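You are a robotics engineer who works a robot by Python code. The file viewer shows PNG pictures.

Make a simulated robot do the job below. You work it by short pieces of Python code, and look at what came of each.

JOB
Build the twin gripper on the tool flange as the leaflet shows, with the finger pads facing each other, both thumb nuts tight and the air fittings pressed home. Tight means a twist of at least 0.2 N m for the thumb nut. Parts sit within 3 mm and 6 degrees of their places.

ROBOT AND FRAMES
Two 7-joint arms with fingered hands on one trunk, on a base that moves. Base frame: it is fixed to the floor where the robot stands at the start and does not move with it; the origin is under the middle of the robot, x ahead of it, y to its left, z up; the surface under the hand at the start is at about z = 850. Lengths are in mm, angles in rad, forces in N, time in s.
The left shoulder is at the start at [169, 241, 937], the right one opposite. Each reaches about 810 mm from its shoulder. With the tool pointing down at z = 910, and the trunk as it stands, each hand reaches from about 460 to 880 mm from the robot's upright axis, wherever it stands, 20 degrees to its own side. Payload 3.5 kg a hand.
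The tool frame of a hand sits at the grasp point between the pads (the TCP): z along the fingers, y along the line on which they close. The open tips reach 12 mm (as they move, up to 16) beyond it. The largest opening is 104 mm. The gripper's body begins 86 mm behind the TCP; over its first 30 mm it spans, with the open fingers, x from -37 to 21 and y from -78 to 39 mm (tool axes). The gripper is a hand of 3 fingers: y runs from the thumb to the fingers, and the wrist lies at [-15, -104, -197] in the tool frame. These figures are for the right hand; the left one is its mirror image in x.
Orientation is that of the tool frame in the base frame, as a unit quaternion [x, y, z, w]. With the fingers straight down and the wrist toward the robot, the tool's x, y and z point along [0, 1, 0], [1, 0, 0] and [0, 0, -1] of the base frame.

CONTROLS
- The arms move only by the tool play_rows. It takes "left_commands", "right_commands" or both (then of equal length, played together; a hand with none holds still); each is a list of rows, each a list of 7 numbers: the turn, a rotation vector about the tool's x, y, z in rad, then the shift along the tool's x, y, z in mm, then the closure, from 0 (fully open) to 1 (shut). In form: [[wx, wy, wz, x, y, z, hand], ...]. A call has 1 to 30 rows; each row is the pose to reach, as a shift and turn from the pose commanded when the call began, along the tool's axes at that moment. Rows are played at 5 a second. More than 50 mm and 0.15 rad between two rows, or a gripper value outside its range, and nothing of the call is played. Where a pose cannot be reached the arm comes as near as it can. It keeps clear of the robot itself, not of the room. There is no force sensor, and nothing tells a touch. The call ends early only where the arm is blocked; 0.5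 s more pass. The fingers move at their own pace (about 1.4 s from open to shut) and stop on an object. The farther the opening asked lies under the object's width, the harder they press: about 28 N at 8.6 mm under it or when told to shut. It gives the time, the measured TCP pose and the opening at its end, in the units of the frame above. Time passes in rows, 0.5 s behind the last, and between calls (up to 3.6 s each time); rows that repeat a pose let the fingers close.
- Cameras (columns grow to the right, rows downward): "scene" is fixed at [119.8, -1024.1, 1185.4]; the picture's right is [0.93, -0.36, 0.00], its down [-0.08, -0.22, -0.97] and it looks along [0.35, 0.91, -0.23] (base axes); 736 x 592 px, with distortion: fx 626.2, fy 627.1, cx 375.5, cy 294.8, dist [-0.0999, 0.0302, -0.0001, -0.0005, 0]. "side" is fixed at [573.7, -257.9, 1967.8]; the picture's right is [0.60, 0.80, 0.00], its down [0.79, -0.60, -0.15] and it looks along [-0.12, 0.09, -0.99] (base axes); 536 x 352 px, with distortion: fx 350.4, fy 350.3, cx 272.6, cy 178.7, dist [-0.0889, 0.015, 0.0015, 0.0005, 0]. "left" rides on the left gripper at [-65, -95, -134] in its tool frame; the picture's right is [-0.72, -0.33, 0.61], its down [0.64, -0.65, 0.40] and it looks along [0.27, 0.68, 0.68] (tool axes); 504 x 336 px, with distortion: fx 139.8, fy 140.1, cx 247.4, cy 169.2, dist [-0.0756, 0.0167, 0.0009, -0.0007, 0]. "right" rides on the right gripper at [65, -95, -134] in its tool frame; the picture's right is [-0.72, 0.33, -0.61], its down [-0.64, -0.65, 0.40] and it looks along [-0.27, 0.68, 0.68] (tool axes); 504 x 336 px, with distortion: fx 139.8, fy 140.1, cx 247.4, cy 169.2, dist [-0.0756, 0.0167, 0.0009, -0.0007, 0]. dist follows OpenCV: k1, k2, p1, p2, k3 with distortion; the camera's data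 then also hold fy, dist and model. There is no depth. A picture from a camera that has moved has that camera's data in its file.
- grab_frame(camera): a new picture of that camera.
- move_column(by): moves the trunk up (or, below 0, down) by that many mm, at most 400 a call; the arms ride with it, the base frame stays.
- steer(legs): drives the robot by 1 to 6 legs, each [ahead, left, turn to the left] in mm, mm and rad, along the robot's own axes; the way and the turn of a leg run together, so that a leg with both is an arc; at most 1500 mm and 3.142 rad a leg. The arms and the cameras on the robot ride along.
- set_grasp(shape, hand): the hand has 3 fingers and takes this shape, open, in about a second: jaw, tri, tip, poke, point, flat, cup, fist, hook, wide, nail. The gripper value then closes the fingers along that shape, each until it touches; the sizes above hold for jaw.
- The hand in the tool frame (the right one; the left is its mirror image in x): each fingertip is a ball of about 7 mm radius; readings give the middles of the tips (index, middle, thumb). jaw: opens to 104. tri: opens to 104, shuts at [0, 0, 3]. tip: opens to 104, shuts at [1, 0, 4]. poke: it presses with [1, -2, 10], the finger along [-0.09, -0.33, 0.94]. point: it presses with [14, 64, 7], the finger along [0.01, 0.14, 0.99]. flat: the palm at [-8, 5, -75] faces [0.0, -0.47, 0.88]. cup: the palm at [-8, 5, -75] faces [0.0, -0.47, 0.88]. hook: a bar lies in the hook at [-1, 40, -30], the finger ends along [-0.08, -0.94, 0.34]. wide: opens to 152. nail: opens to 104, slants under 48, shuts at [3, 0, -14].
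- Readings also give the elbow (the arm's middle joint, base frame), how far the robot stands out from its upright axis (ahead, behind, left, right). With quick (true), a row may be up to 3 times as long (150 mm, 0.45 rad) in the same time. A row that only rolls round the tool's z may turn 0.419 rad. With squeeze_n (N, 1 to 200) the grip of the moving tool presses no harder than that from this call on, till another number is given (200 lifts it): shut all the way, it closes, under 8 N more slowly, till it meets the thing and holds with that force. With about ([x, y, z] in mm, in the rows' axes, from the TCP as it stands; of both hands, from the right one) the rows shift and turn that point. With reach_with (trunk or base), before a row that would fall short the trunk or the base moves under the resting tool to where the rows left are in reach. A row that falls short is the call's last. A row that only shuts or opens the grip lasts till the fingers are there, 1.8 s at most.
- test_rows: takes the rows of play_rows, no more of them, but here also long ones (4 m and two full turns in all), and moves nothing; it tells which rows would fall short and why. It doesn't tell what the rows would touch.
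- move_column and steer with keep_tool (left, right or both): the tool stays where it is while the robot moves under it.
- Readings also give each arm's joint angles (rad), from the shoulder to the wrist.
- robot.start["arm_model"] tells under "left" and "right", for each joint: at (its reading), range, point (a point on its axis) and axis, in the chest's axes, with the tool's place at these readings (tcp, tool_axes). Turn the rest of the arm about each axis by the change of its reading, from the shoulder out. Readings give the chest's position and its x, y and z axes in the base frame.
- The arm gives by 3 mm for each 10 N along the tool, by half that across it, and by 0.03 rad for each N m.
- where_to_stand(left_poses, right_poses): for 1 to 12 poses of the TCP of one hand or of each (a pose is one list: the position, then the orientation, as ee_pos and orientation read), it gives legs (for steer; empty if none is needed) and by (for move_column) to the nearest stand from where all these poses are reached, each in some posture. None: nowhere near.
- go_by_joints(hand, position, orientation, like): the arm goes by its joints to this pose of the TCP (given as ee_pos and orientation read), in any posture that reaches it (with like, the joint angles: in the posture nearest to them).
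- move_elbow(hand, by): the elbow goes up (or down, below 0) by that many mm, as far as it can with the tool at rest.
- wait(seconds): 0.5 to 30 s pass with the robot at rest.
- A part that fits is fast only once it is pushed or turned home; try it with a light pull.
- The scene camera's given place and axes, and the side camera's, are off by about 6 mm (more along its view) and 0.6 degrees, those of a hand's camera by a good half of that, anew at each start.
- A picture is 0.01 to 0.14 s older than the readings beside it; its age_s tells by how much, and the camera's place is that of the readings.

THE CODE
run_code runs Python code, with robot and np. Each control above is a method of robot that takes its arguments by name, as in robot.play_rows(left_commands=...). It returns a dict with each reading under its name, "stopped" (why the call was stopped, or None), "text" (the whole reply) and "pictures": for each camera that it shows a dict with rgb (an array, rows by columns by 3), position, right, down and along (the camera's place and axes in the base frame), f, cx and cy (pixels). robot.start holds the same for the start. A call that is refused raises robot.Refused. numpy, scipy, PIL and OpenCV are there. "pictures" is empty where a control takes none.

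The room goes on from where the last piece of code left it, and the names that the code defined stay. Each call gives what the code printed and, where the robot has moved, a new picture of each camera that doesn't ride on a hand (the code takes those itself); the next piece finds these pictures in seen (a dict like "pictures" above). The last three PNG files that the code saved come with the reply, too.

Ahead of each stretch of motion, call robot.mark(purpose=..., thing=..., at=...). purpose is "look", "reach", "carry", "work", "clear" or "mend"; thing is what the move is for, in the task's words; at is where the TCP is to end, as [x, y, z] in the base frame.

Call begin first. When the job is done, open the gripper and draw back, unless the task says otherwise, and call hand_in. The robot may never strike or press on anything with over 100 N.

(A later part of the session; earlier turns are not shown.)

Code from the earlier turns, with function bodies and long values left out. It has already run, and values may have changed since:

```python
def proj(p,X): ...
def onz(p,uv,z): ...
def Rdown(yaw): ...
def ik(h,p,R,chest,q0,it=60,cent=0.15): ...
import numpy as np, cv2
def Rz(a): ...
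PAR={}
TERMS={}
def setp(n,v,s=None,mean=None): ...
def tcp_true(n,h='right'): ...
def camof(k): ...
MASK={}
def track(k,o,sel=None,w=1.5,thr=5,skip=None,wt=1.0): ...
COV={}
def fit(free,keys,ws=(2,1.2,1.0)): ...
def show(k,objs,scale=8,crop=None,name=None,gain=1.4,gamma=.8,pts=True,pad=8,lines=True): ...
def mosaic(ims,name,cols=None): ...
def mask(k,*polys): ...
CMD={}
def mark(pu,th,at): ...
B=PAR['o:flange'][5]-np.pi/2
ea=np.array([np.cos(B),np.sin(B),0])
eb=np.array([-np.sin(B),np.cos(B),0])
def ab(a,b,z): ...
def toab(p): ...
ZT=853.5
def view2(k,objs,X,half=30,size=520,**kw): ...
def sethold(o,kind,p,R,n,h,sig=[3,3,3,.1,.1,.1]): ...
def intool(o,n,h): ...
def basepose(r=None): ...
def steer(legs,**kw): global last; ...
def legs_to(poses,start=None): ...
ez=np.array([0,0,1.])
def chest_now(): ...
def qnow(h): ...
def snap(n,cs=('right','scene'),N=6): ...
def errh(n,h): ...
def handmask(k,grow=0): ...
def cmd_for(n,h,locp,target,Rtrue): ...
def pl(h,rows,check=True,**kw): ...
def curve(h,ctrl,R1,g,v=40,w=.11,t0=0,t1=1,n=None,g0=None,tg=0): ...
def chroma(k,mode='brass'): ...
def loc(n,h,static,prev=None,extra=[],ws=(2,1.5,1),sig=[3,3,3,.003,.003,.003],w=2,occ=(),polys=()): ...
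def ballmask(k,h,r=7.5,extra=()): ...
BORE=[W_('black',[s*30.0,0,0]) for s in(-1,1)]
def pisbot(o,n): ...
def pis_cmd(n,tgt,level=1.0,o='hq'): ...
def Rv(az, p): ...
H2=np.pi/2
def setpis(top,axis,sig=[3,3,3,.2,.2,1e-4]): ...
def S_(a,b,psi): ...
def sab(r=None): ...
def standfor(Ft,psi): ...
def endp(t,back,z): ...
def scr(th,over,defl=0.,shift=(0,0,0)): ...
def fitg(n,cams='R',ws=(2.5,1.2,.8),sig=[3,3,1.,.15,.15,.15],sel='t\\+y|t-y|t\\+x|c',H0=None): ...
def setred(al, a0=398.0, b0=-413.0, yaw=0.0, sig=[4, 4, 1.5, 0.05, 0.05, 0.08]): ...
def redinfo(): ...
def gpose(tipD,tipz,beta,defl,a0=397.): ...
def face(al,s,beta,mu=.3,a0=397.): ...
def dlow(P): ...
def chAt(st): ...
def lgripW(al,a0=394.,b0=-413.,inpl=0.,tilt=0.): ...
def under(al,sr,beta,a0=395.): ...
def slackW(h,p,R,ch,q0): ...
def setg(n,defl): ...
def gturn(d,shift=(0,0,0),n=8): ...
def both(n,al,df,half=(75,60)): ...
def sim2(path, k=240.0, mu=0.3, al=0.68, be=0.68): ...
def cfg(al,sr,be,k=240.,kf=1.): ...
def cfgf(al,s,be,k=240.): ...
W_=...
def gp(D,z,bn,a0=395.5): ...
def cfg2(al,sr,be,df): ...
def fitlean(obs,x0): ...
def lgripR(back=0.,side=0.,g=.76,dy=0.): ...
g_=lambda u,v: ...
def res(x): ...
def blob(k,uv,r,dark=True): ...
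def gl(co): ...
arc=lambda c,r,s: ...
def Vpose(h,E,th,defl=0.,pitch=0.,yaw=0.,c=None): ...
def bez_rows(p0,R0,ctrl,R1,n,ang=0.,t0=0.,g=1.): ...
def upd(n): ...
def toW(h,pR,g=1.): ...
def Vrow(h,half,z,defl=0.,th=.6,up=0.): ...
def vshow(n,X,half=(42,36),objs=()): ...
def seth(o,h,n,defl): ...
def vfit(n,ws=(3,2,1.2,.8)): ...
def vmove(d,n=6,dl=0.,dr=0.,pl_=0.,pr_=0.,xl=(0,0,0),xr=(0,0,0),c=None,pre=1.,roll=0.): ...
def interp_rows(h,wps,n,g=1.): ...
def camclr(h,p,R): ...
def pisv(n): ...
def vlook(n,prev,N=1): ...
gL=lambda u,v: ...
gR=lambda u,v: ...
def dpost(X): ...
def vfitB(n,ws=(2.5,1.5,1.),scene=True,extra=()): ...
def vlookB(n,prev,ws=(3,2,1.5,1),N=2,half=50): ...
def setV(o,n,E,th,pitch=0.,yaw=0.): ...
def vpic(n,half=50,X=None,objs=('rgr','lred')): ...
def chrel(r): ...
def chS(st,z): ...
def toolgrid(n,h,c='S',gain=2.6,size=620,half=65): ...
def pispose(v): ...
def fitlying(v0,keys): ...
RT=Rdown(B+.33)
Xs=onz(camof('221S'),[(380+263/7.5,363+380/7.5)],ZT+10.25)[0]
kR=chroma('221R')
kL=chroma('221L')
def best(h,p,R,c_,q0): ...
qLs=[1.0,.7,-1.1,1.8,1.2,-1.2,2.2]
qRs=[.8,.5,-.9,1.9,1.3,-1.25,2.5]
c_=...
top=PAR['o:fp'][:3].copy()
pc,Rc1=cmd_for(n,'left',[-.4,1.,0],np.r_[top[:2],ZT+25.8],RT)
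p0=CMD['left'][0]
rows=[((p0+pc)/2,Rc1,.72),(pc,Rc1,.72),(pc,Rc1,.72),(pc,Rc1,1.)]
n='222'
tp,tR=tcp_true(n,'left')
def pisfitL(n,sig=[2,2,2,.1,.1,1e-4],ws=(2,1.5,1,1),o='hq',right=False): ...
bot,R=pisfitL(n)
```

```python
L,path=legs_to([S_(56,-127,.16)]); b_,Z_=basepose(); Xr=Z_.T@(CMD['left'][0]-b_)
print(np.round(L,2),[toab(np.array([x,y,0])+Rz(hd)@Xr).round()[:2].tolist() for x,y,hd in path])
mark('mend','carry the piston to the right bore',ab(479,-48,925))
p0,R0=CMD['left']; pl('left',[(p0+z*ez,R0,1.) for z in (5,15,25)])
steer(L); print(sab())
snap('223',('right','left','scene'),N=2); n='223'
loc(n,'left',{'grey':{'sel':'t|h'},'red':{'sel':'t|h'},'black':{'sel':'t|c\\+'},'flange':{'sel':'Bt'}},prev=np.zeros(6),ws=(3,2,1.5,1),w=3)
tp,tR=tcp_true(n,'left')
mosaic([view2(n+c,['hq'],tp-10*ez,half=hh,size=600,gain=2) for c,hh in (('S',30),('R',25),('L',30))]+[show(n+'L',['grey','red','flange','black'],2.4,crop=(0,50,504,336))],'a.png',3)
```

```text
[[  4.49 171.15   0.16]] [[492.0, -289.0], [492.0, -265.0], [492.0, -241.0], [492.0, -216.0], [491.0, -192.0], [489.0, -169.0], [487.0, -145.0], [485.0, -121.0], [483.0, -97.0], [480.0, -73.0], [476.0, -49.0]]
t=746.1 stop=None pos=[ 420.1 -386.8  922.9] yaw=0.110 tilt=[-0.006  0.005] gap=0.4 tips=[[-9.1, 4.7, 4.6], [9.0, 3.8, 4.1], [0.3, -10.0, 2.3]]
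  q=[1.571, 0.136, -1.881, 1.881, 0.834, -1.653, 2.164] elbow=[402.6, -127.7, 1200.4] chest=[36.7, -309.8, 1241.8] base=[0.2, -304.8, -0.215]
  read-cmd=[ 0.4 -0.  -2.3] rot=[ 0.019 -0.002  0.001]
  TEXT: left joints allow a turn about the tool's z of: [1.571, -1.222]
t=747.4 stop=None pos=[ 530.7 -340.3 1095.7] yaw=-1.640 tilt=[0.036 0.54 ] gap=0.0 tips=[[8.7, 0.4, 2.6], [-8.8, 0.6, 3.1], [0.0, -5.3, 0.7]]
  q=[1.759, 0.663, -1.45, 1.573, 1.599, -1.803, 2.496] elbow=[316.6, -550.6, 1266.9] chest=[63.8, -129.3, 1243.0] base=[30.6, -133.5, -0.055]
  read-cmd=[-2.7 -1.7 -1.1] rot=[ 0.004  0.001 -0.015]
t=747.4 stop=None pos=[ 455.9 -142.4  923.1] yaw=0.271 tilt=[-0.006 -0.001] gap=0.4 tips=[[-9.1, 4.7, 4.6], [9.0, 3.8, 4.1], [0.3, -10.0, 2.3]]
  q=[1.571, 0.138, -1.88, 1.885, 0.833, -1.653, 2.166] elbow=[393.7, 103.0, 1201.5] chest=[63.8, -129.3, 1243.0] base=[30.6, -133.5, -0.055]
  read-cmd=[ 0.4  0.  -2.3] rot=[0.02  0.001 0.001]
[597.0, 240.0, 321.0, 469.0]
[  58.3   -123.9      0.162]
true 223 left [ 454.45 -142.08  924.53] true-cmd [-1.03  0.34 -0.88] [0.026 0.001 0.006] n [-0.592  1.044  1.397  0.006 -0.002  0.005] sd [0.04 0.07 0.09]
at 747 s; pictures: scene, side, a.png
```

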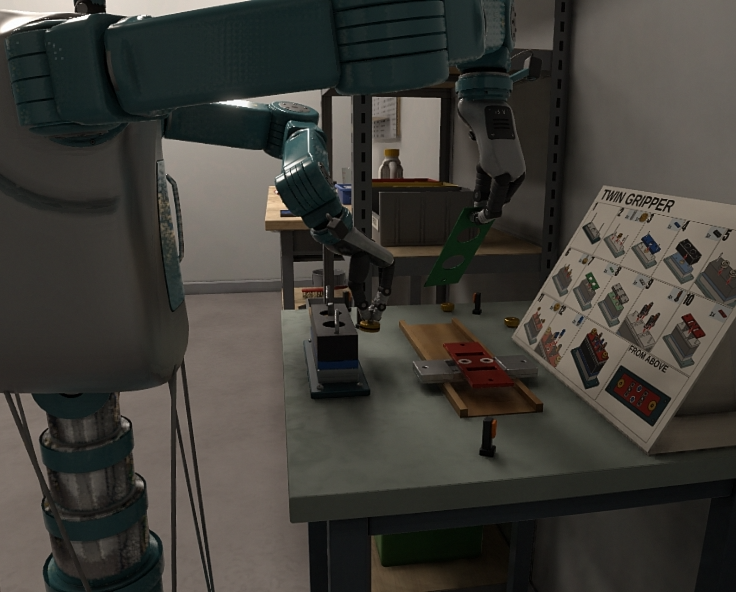

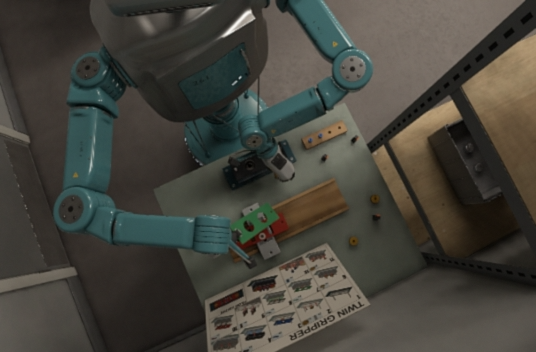

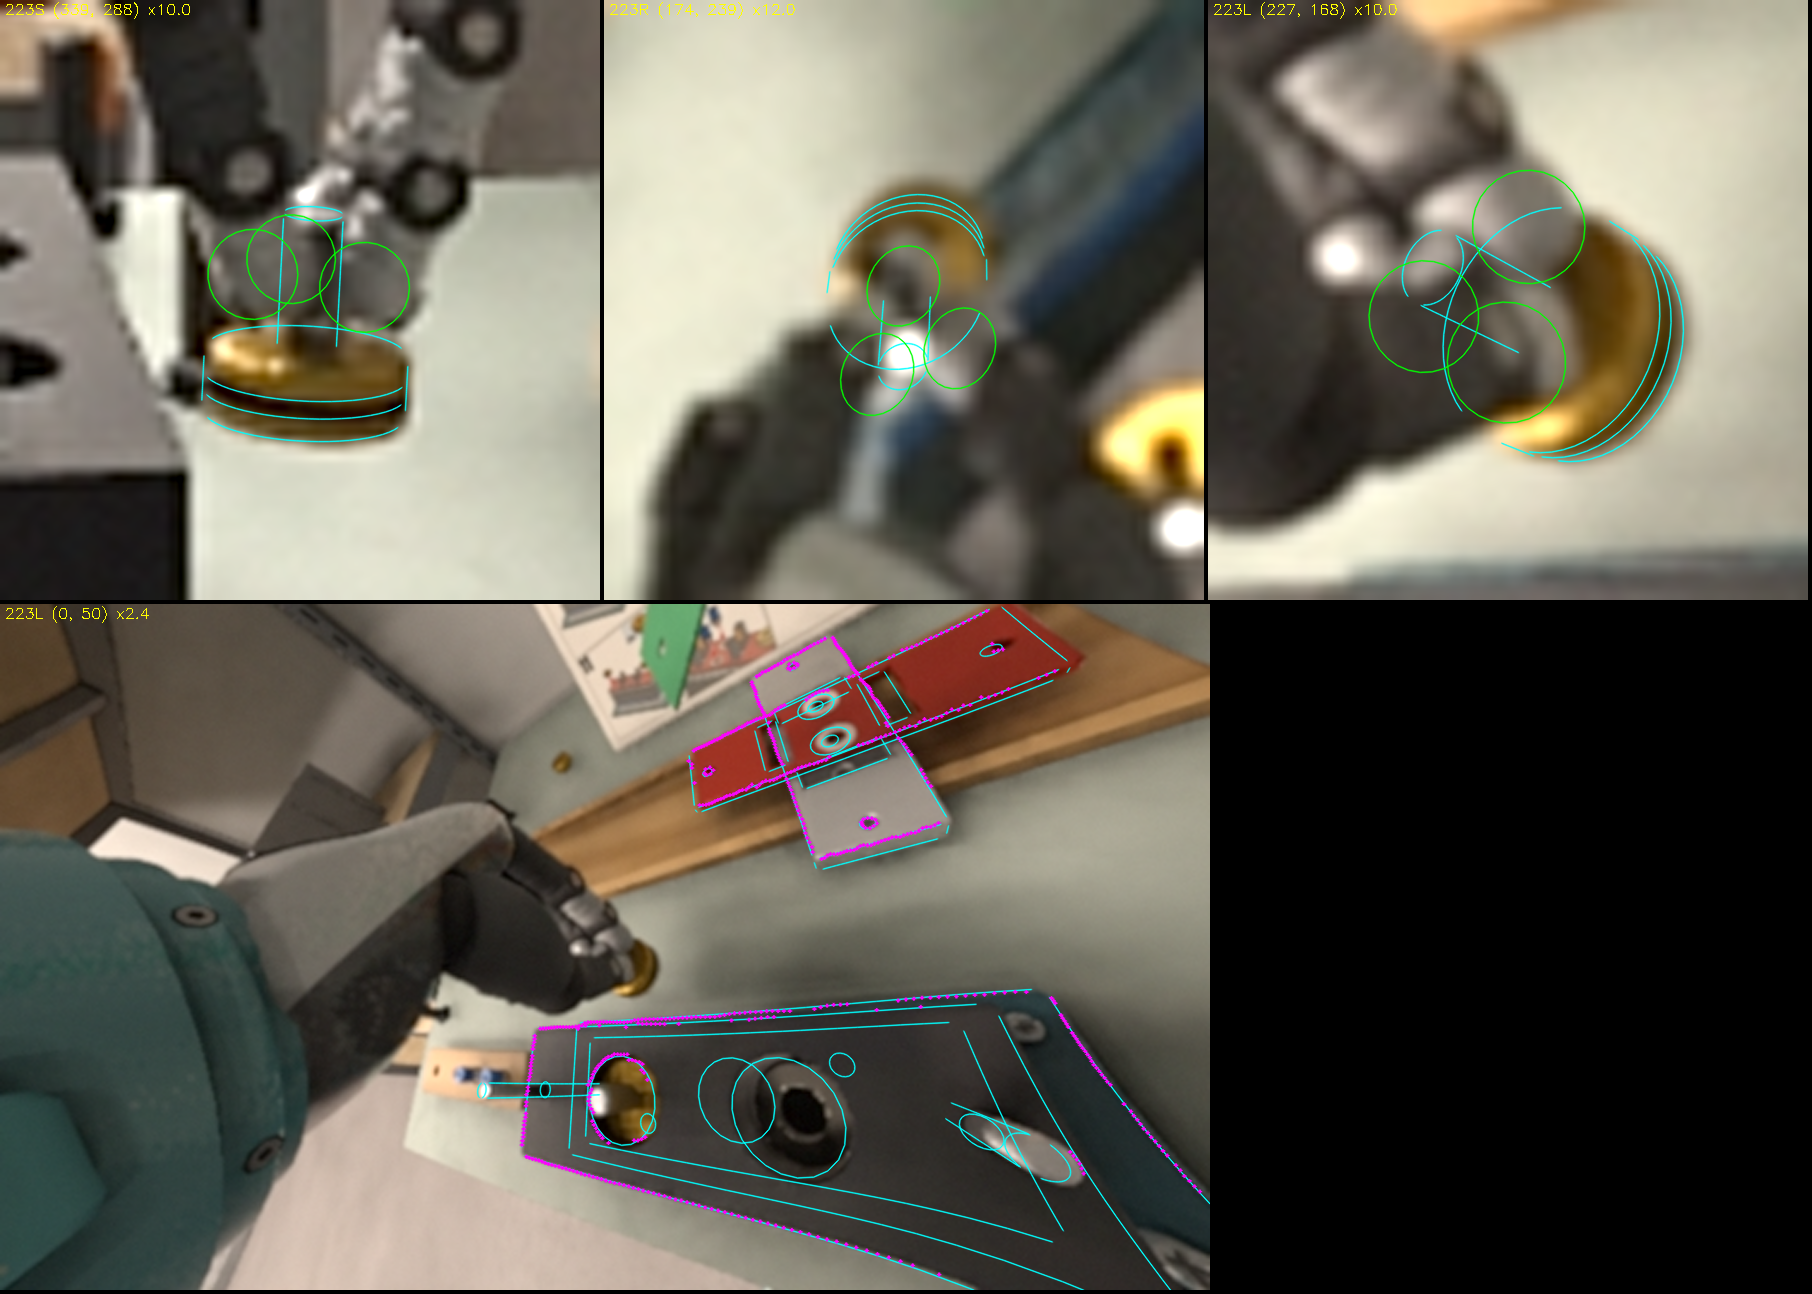

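```python
bot,R=pisfitL('223')
pc,Rc1=pis_cmd('223',BORE[0]+11*ez)
Rc1=Rz(-.15)@Rc1
p0=CMD['left'][0]
rows=curve('left',[p0+60*ez,(p0+pc)/2*[1,1,0]+[0,0,990],pc+14*ez,pc],Rc1,1.,v=14,w=.05)
print([toab(r[0]).round().tolist() for r in rows])
mark('carry','piston into the right bore',pc)
pl('left',rows)
snap('224',('right','left','scene'),N=4); n='224'
loc(n,'left',{'grey':{'sel':'t|h'},'red':{'sel':'t|h'},'black':{'sel':'t|c'},'flange':{'sel':'Bt'}},prev='223',ws=(3,2,1.5,1),w=3,occ=['hq'])
bot,R=pisfitL(n); print('bore',toab(BORE[0]))
mosaic([view2(n+c,['hq','black'],bot,half=hh,size=600,gain=2.5) for c,hh in (('S',30),('R',30),('L',36))]+[show(n+'L',['grey','red','flange','black'],2.4,crop=(0,50,504,336))],'a.png',3)
```

```text
[-1.829  5.427  4.402 -0.026  0.039  1.46 ] [0.805 0.658 0.423 0.021 0.025 0.   ] bottom [476.7 -37.1 896.5] normal [ 0.047 -0.026  0.999]
[[475.0, -42.0, 932.0], [474.0, -44.0, 946.0], [470.0, -49.0, 959.0], [464.0, -56.0, 969.0], [456.0, -65.0, 976.0], [447.0, -75.0, 981.0], [438.0, -86.0, 983.0], [429.0, -96.0, 983.0], [420.0, -107.0, 981.0], [412.0, -116.0, 975.0], [409.0, -119.0, 970.0]]
t=750.5 stop=None pos=[ 374.8 -206.2  965.7] yaw=0.119 tilt=[ 0.026 -0.037] gap=0.4 tips=[[-9.1, 4.7, 4.6], [9.0, 3.8, 4.1], [0.1, -9.5, 2.4]]
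  q=[1.571, -0.049, -1.782, 2.025, 0.852, -1.834, 2.248] elbow=[390.2, 47.5, 1203.9] chest=[64.8, -132.6, 1242.3] base=[30.6, -133.7, -0.055]
  read-cmd=[ 0.3 -2.8 -4. ] rot=[ 0.024  0.001 -0.001]
  TEXT: left joints allow a turn about the tool's z of: [1.745, -0.873]
true 224 left [ 375.17 -205.64  966.9 ] true-cmd [ 0.71 -2.23 -2.8 ] [0.033 0.    0.005] n [ 0.408  0.287  0.973  0.007 -0.002  0.005] sd [0.13 0.18 0.19]
[-2.756  8.311  3.285 -0.087  0.001  1.46 ] [1.01  0.8   0.611 0.026 0.034 0.   ] bottom [ 415.6 -117.3  937.9] normal [0.049 0.05  0.998]
bore [ 411.8 -114.7  929.8]
at 751 s; pictures: scene, side, a.png
```

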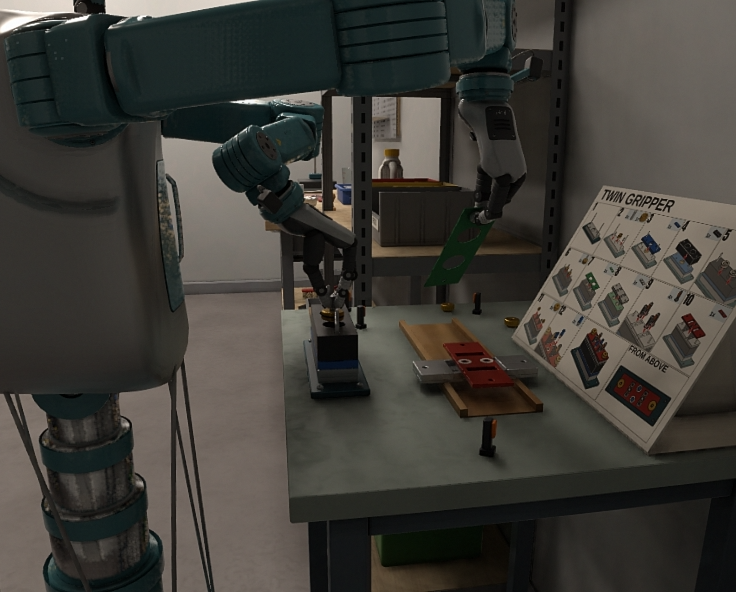

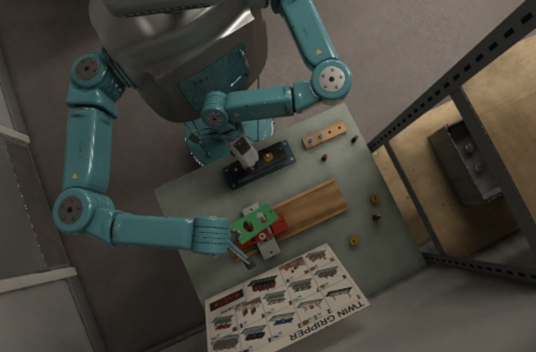

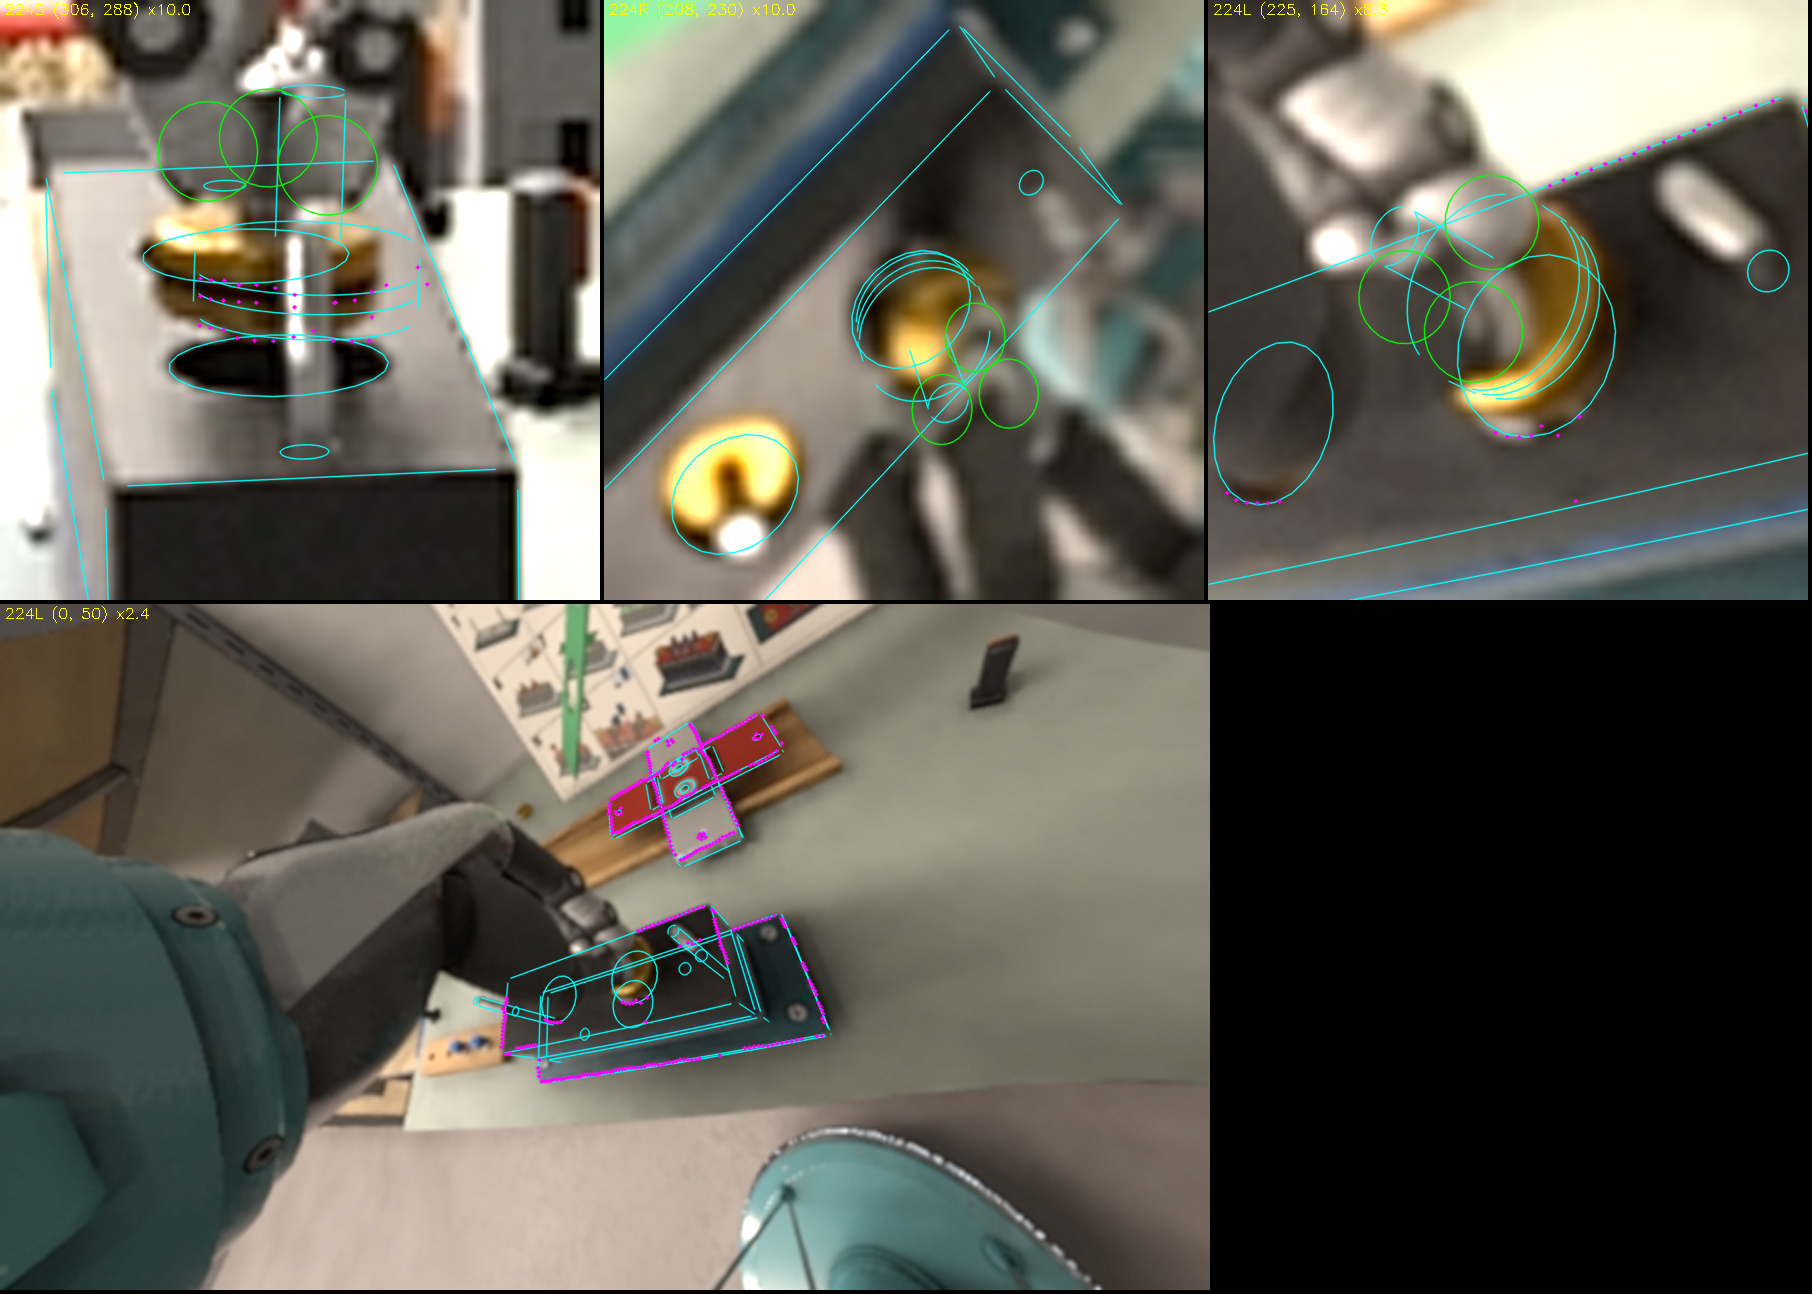

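```python
n='224'
loc(n,'right',{'grey':{'sel':'t|h'},'red':{'sel':'t|h|po'},'black':{'sel':'t\\+x|t-y|t\\+y|c'}},prev='219',occ=['rgr','hq'])
def pisfit3(n,v0=None,o='hq',ws=(2,1.5,1,1),sig=[1.5,1.5,1.5,.05,.05,1e-4]):
    if v0 is not None: PAR['o:'+o][:]=v0
    setp('o:'+o,PAR['o:'+o],sig)
    for k in [k for k in TERMS if k[1]==o]: del TERMS[k]
    kL=chroma(n+'L'); MASK.pop(kL,None); mask(kL,*ballmask(n+'L','left',7.5)); kS=chroma(n+'S'); MASK.pop(kS,None); kR=chroma(n+'R'); MASK.pop(kR,None); mask(kR,*ballmask(n+'R','left',7.5))
    u=proj(camof(n+'S'),[W_('flange',[-73,0,0])*[1,1,0]+[0,0,z] for z in (930,966)]); u2=proj(camof(n+'S'),[W_('flange',[73,0,0])*[1,1,0]+[0,0,z] for z in (930,966)]); u=u if u[0,1]>u2[0,1] else u2
    MASK.pop(n+'S',None)
    for k in (kS,n+'S'): mask(k,[u[0]+[-3,0],u[0]+[3,0],u[1]+[3,-1],u[1]+[-3,-1]])
    track(kL,o,sel='obn|os',w=2,thr=8); track(kS,o,sel='os',w=2,thr=6); track(n+'S',o,sel='obn|bd',w=1.2,thr=3); track(kR,o,sel='obn|os',w=1.5,thr=8,wt=.5)
    keys=[(kL,o),(kS,o),(n+'S',o),(kR,o)]; fit(['o:'+o],keys,ws=ws); bot,R=pisbot(o,n)
    print([sum(len(i[1]) for i in TERMS[k]['items']) for k in keys],PAR['o:'+o].round(3),COV['o:'+o].round(3),'bottom-bore',(toab(bot)-toab(BORE[0])).round(2),'normal',(R[:,2]@np.array([ea,eb,ez]).T).round(3))
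    mosaic([view2(k,[o],bot,half=hh,size=600,gain=g) for k,hh,g in ((n+'S',20,2.5),(n+'R',18,2),(n+'L',22,2.5),(kS,20,1.5),(kR,18,1),(kL,22,1.5))],'a.png',3); return bot,R
bot,R=pisfit3(n,[-0.348,1.711,5.625,-0.052,0.,1.46])
```

```text
true 224 right [ 529.5  -341.8  1094.09] true-cmd [-3.88 -3.19 -2.7 ] [ 0.02  -0.001 -0.016] n [-0.939 -1.204 -0.644  0.01  -0.002 -0.001] sd [0.58 0.53 0.52]
[10, 4, 19, 10] [ 0.454  0.967  6.48  -0.09  -0.003  1.46 ] [0.827 0.461 0.352 0.017 0.027 0.   ] bottom-bore [-2.3 -8.2 11.2] normal [0.051 0.055 0.997]
at 751 s; pictures: a.png
```

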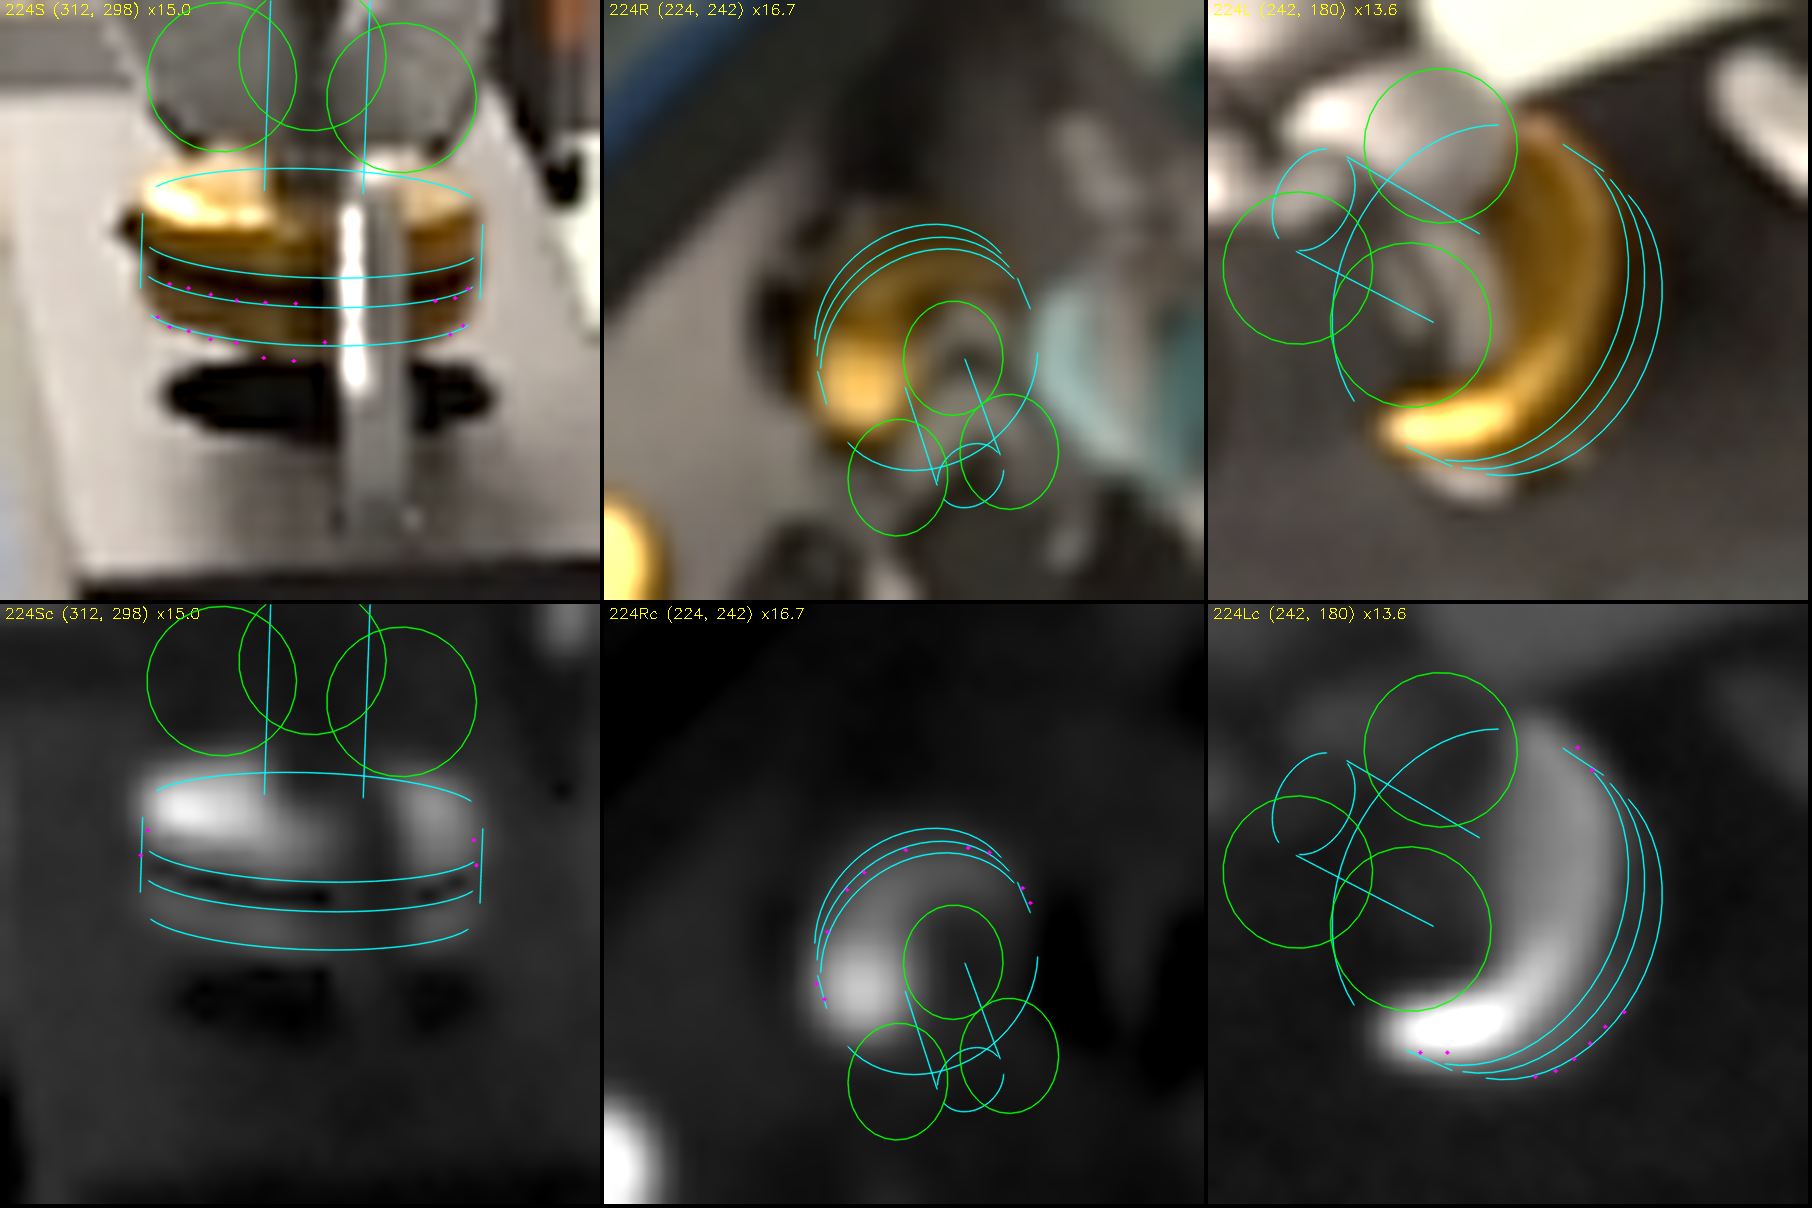

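```python
pc,Rc1=pis_cmd('224',BORE[0]+4*ez); p0,R0=CMD['left']
rows=interp_rows('left',[(pc+4*ez,Rc1),(pc,Rc1)],4)
pl('left',rows)
snap('225',('right','left','scene'),N=4); n='225'
setp('n:225:right',PAR['n:224:right'])
loc(n,'left',{'grey':{'sel':'t|h'},'red':{'sel':'t|h'},'black':{'sel':'t|c'},'flange':{'sel':'Bt'}},prev='224',ws=(2,1.5,1),occ=['hq'])
bot,R=pisfit3(n)
```

```text
t=751.7 stop=None pos=[ 377.6 -199.6  959.6] yaw=0.119 tilt=[0.089 0.004] gap=0.4 tips=[[-9.1, 4.7, 4.6], [9.0, 3.8, 4.1], [0.1, -9.5, 2.4]]
  q=[1.471, -0.051, -1.765, 2.028, 0.724, -1.957, 2.185] elbow=[386.4, 45.6, 1173.3] chest=[63.4, -132.5, 1241.5] base=[30.6, -133.7, -0.055]
  read-cmd=[ 0.8 -2.6 -2.9] rot=[0.022 0.    0.003]
  TEXT: left joints allow a turn about the tool's z of: [1.745, -0.873]
true 225 left [ 378.42 -198.34  960.31] true-cmd [ 1.57 -1.31 -2.23] [ 0.027 -0.003  0.006] n [ 0.599  1.43   0.922  0.005 -0.003  0.003] sd [0.12 0.16 0.17]
[4, 4, 20, 6] [ 0.917  0.723  6.376 -0.09  -0.011  1.46 ] [0.87  0.552 0.41  0.024 0.031 0.   ] bottom-bore [0.8 0.2 4.5] normal [-0.006  0.011  1.   ]
at 752 s; pictures: scene, side, a.png
```

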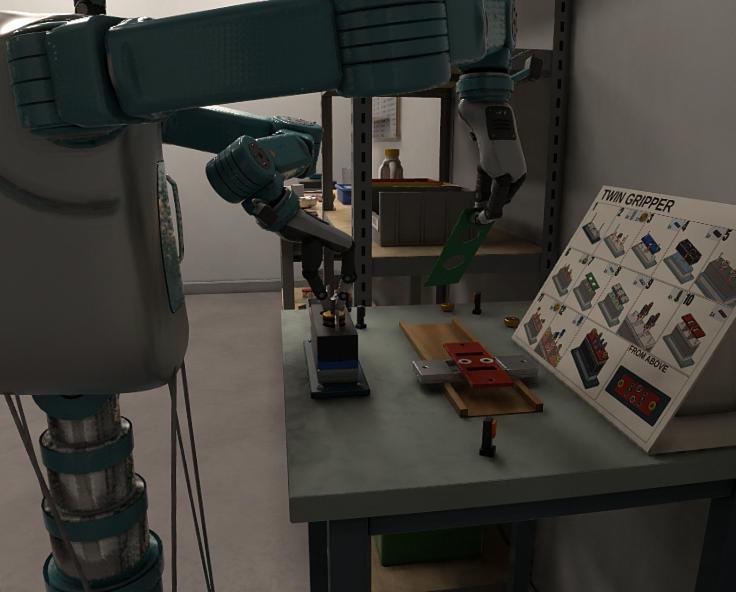

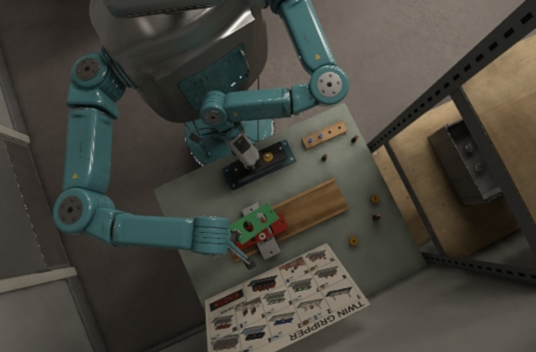

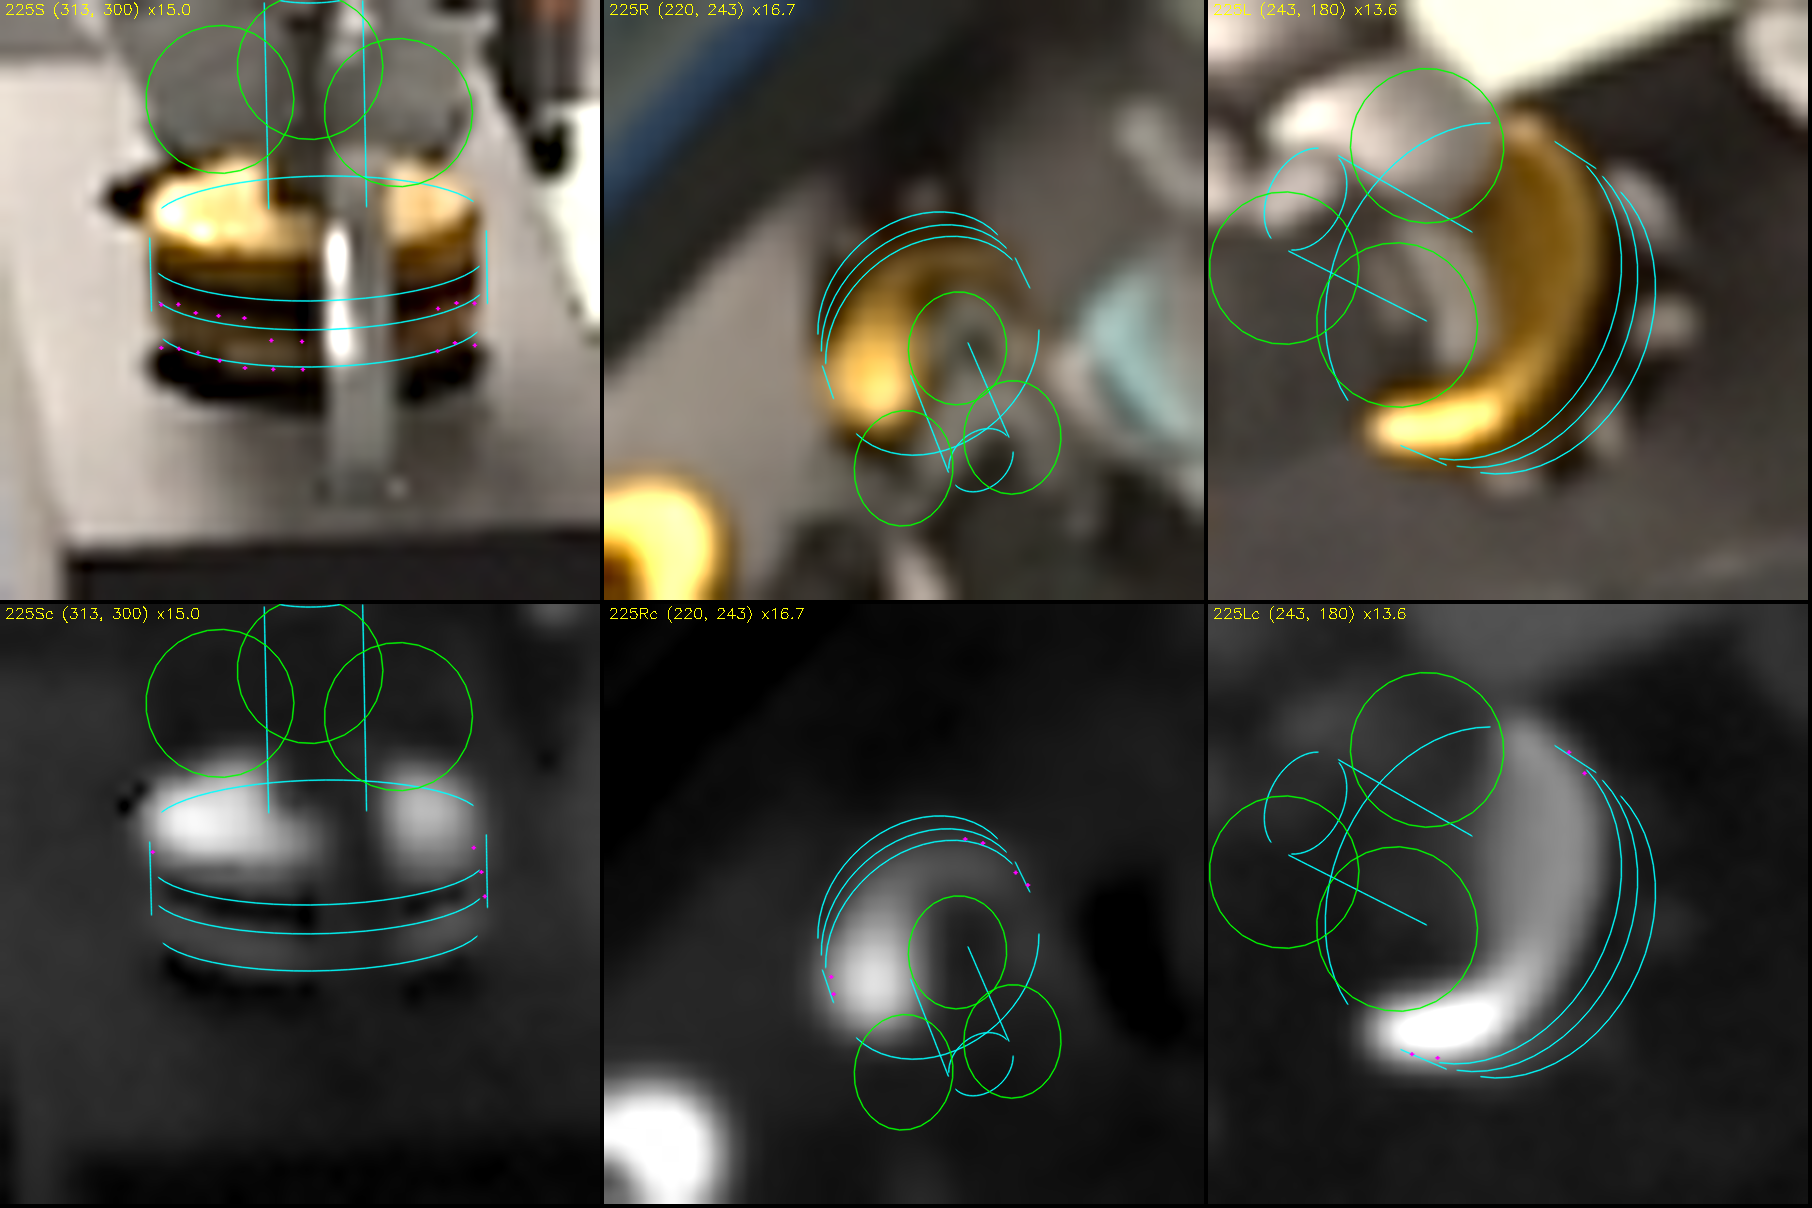

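```python
pc,Rc1=CMD['left']; pc=pc-.4*ea
mark('work','piston into the right bore',pc-14*ez)
pl('left',[(pc-z*ez,Rc1,1.) for z in (1.5,3.5,5,6.5,8.5,11,14)])
snap('226',('right','left','scene'),N=3); n='226'
setp('n:226:right',PAR['n:224:right'])
loc(n,'left',{'grey':{'sel':'t|h'},'red':{'sel':'t|h'},'black':{'sel':'t'},'flange':{'sel':'Bt'}},prev='225',ws=(2,1.5,1),occ=['hq'])
bot,R=pisbot('hq',n); print(toab(bot)-toab(BORE[0]))
mosaic([view2(n+c,['hq'],bot+8*ez,half=hh,size=600,gain=2.5,lines=l,pts=False) for l in (False,True) for c,hh in (('S',20),('R',18),('L',22))],'a.png',3)
```

```text
t=753.4 stop=None pos=[ 377.2 -200.6  945.5] yaw=0.119 tilt=[0.089 0.001] gap=0.4 tips=[[-8.7, 6.1, 4.7], [8.4, 0.9, 3.3], [-1.3, -8.3, 2.5]]
  q=[1.36, -0.033, -1.735, 2.012, 0.606, -1.995, 2.108] elbow=[378.3, 54.7, 1144.7] chest=[63.2, -132.6, 1241.9] base=[30.6, -133.7, -0.055]
  read-cmd=[ 0.7 -3.6 -3. ] rot=[ 0.019 -0.     0.002]
  TEXT: left joints allow a turn about the tool's z of: [1.745, -0.873]
true 226 left [ 377.8  -198.74  946.28] true-cmd [ 1.34 -1.79 -2.26] [ 0.026 -0.004  0.006] n [ 0.811  0.52   0.473  0.006 -0.003  0.002] sd [0.11 0.13 0.16]
[ 0.3 -0.3 -9.6]
at 753 s; pictures: scene, side, a.png
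```

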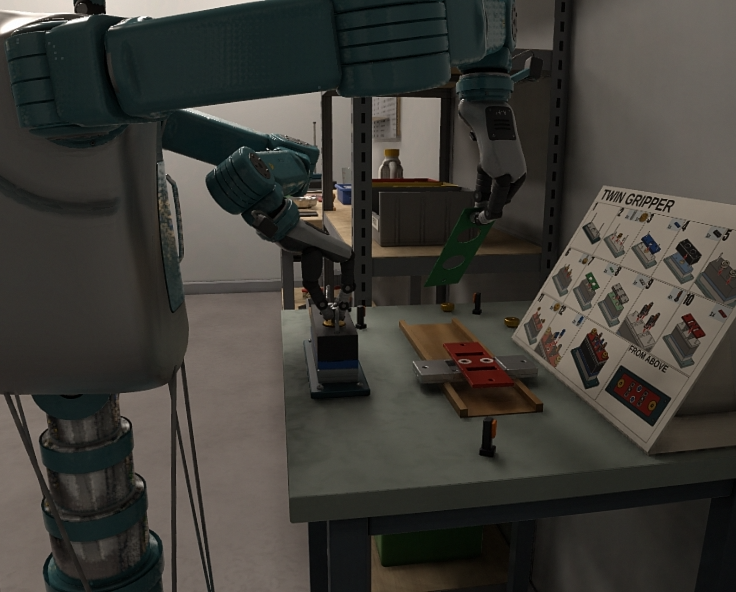

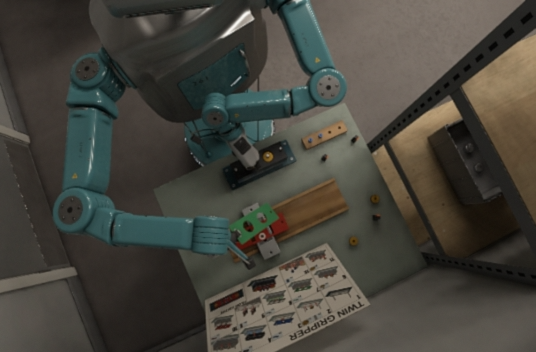

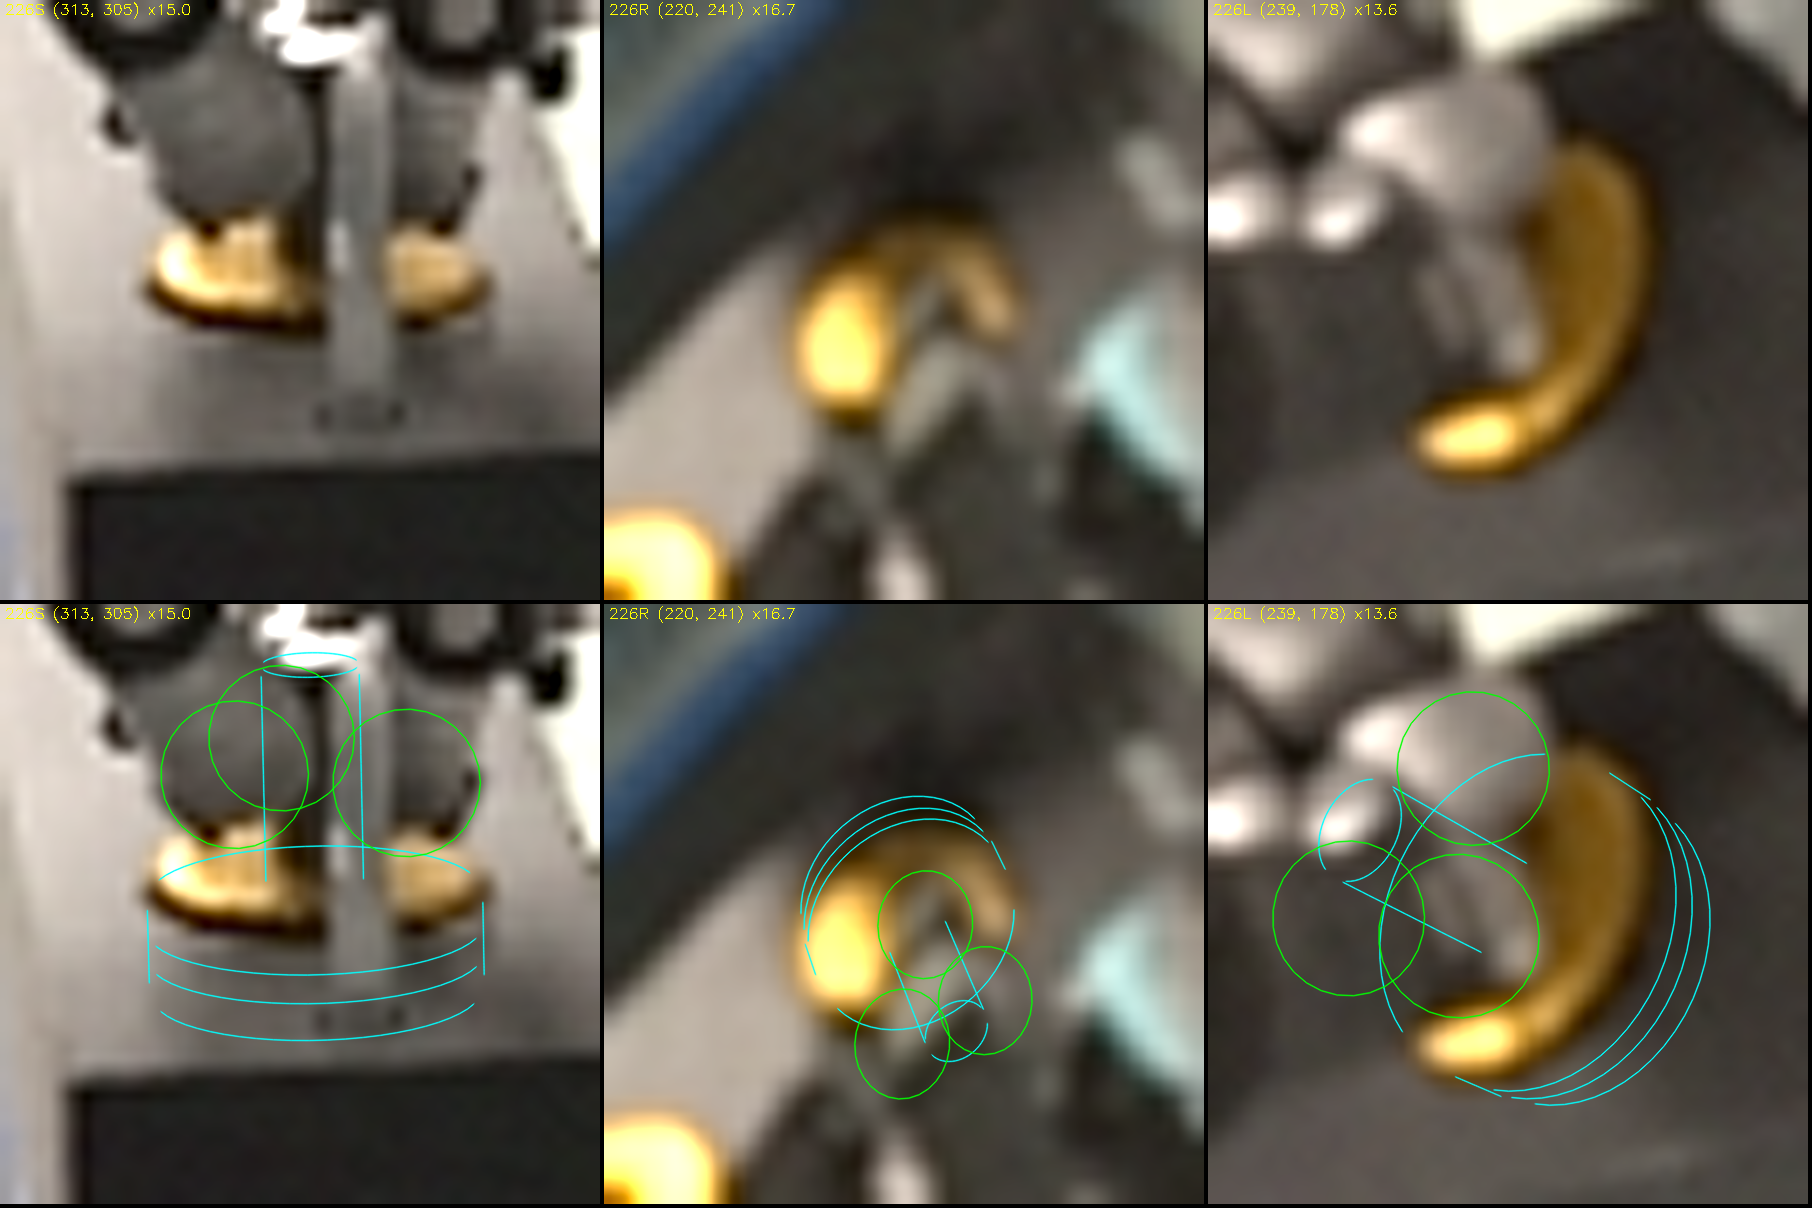

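```python
pc,Rc1=CMD['left']
mark('clear','piston in the right bore',pc+45*ez+20*ea+15*eb)
pl('left',[(pc,Rc1,.72),(pc+6*ez,Rc1,.72),(pc+20*ez,Rc1,.72),(pc+35*ez+8*ea+6*eb,Rc1,.72),(pc+45*ez+20*ea+15*eb,Rc1,.72)])
snap('227',('right','left','scene'),N=4); n='227'
setp('n:227:right',PAR['n:224:right'])
loc(n,'left',{'grey':{'sel':'t|h'},'red':{'sel':'t|h'},'black':{'sel':'t'},'flange':{'sel':'Bt'}},prev='226',ws=(2,1.5,1))
setp('o:pisR',np.r_[BORE[0][:2],944.3,0,0,0],[.3,.3,3,1e-4,1e-4,1e-4])
mosaic([view2(n+c,['pisR','pisF'] if l else [],BORE[0]+8*ez+15*eb,half=hh,size=600,gain=2.5,lines=l,pts=False) for l in (False,True) for c,hh in (('S',22),('R',30),('L',40))],'a.png',3)
```

```text
t=755.7 stop=None pos=[ 399.8 -189.2  990.9] yaw=0.119 tilt=[0.088 0.002] gap=30.2 tips=[[-7.9, 22.9, 3.5], [9.4, 22.1, 3.8], [-0.6, -23.0, 2.8]]
  q=[1.562, 0.009, -1.717, 2.046, 0.801, -1.918, 2.14] elbow=[395.6, 65.4, 1207.4] chest=[62.1, -131.9, 1245.0] base=[30.6, -133.7, -0.055]
  read-cmd=[ 0.6 -2.6 -2.6] rot=[0.021 0.002 0.002]
  TEXT: left joints allow a turn about the tool's z of: [1.571, -0.873]
true 227 left [ 398.7  -188.11  992.28] true-cmd [-0.49 -1.56 -1.27] [ 0.026 -0.002  0.004] n [-0.399  1.283  1.128  0.004 -0.003  0.003] sd [0.12 0.22 0.22]
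at 756 s; pictures: scene, side, a.png
```

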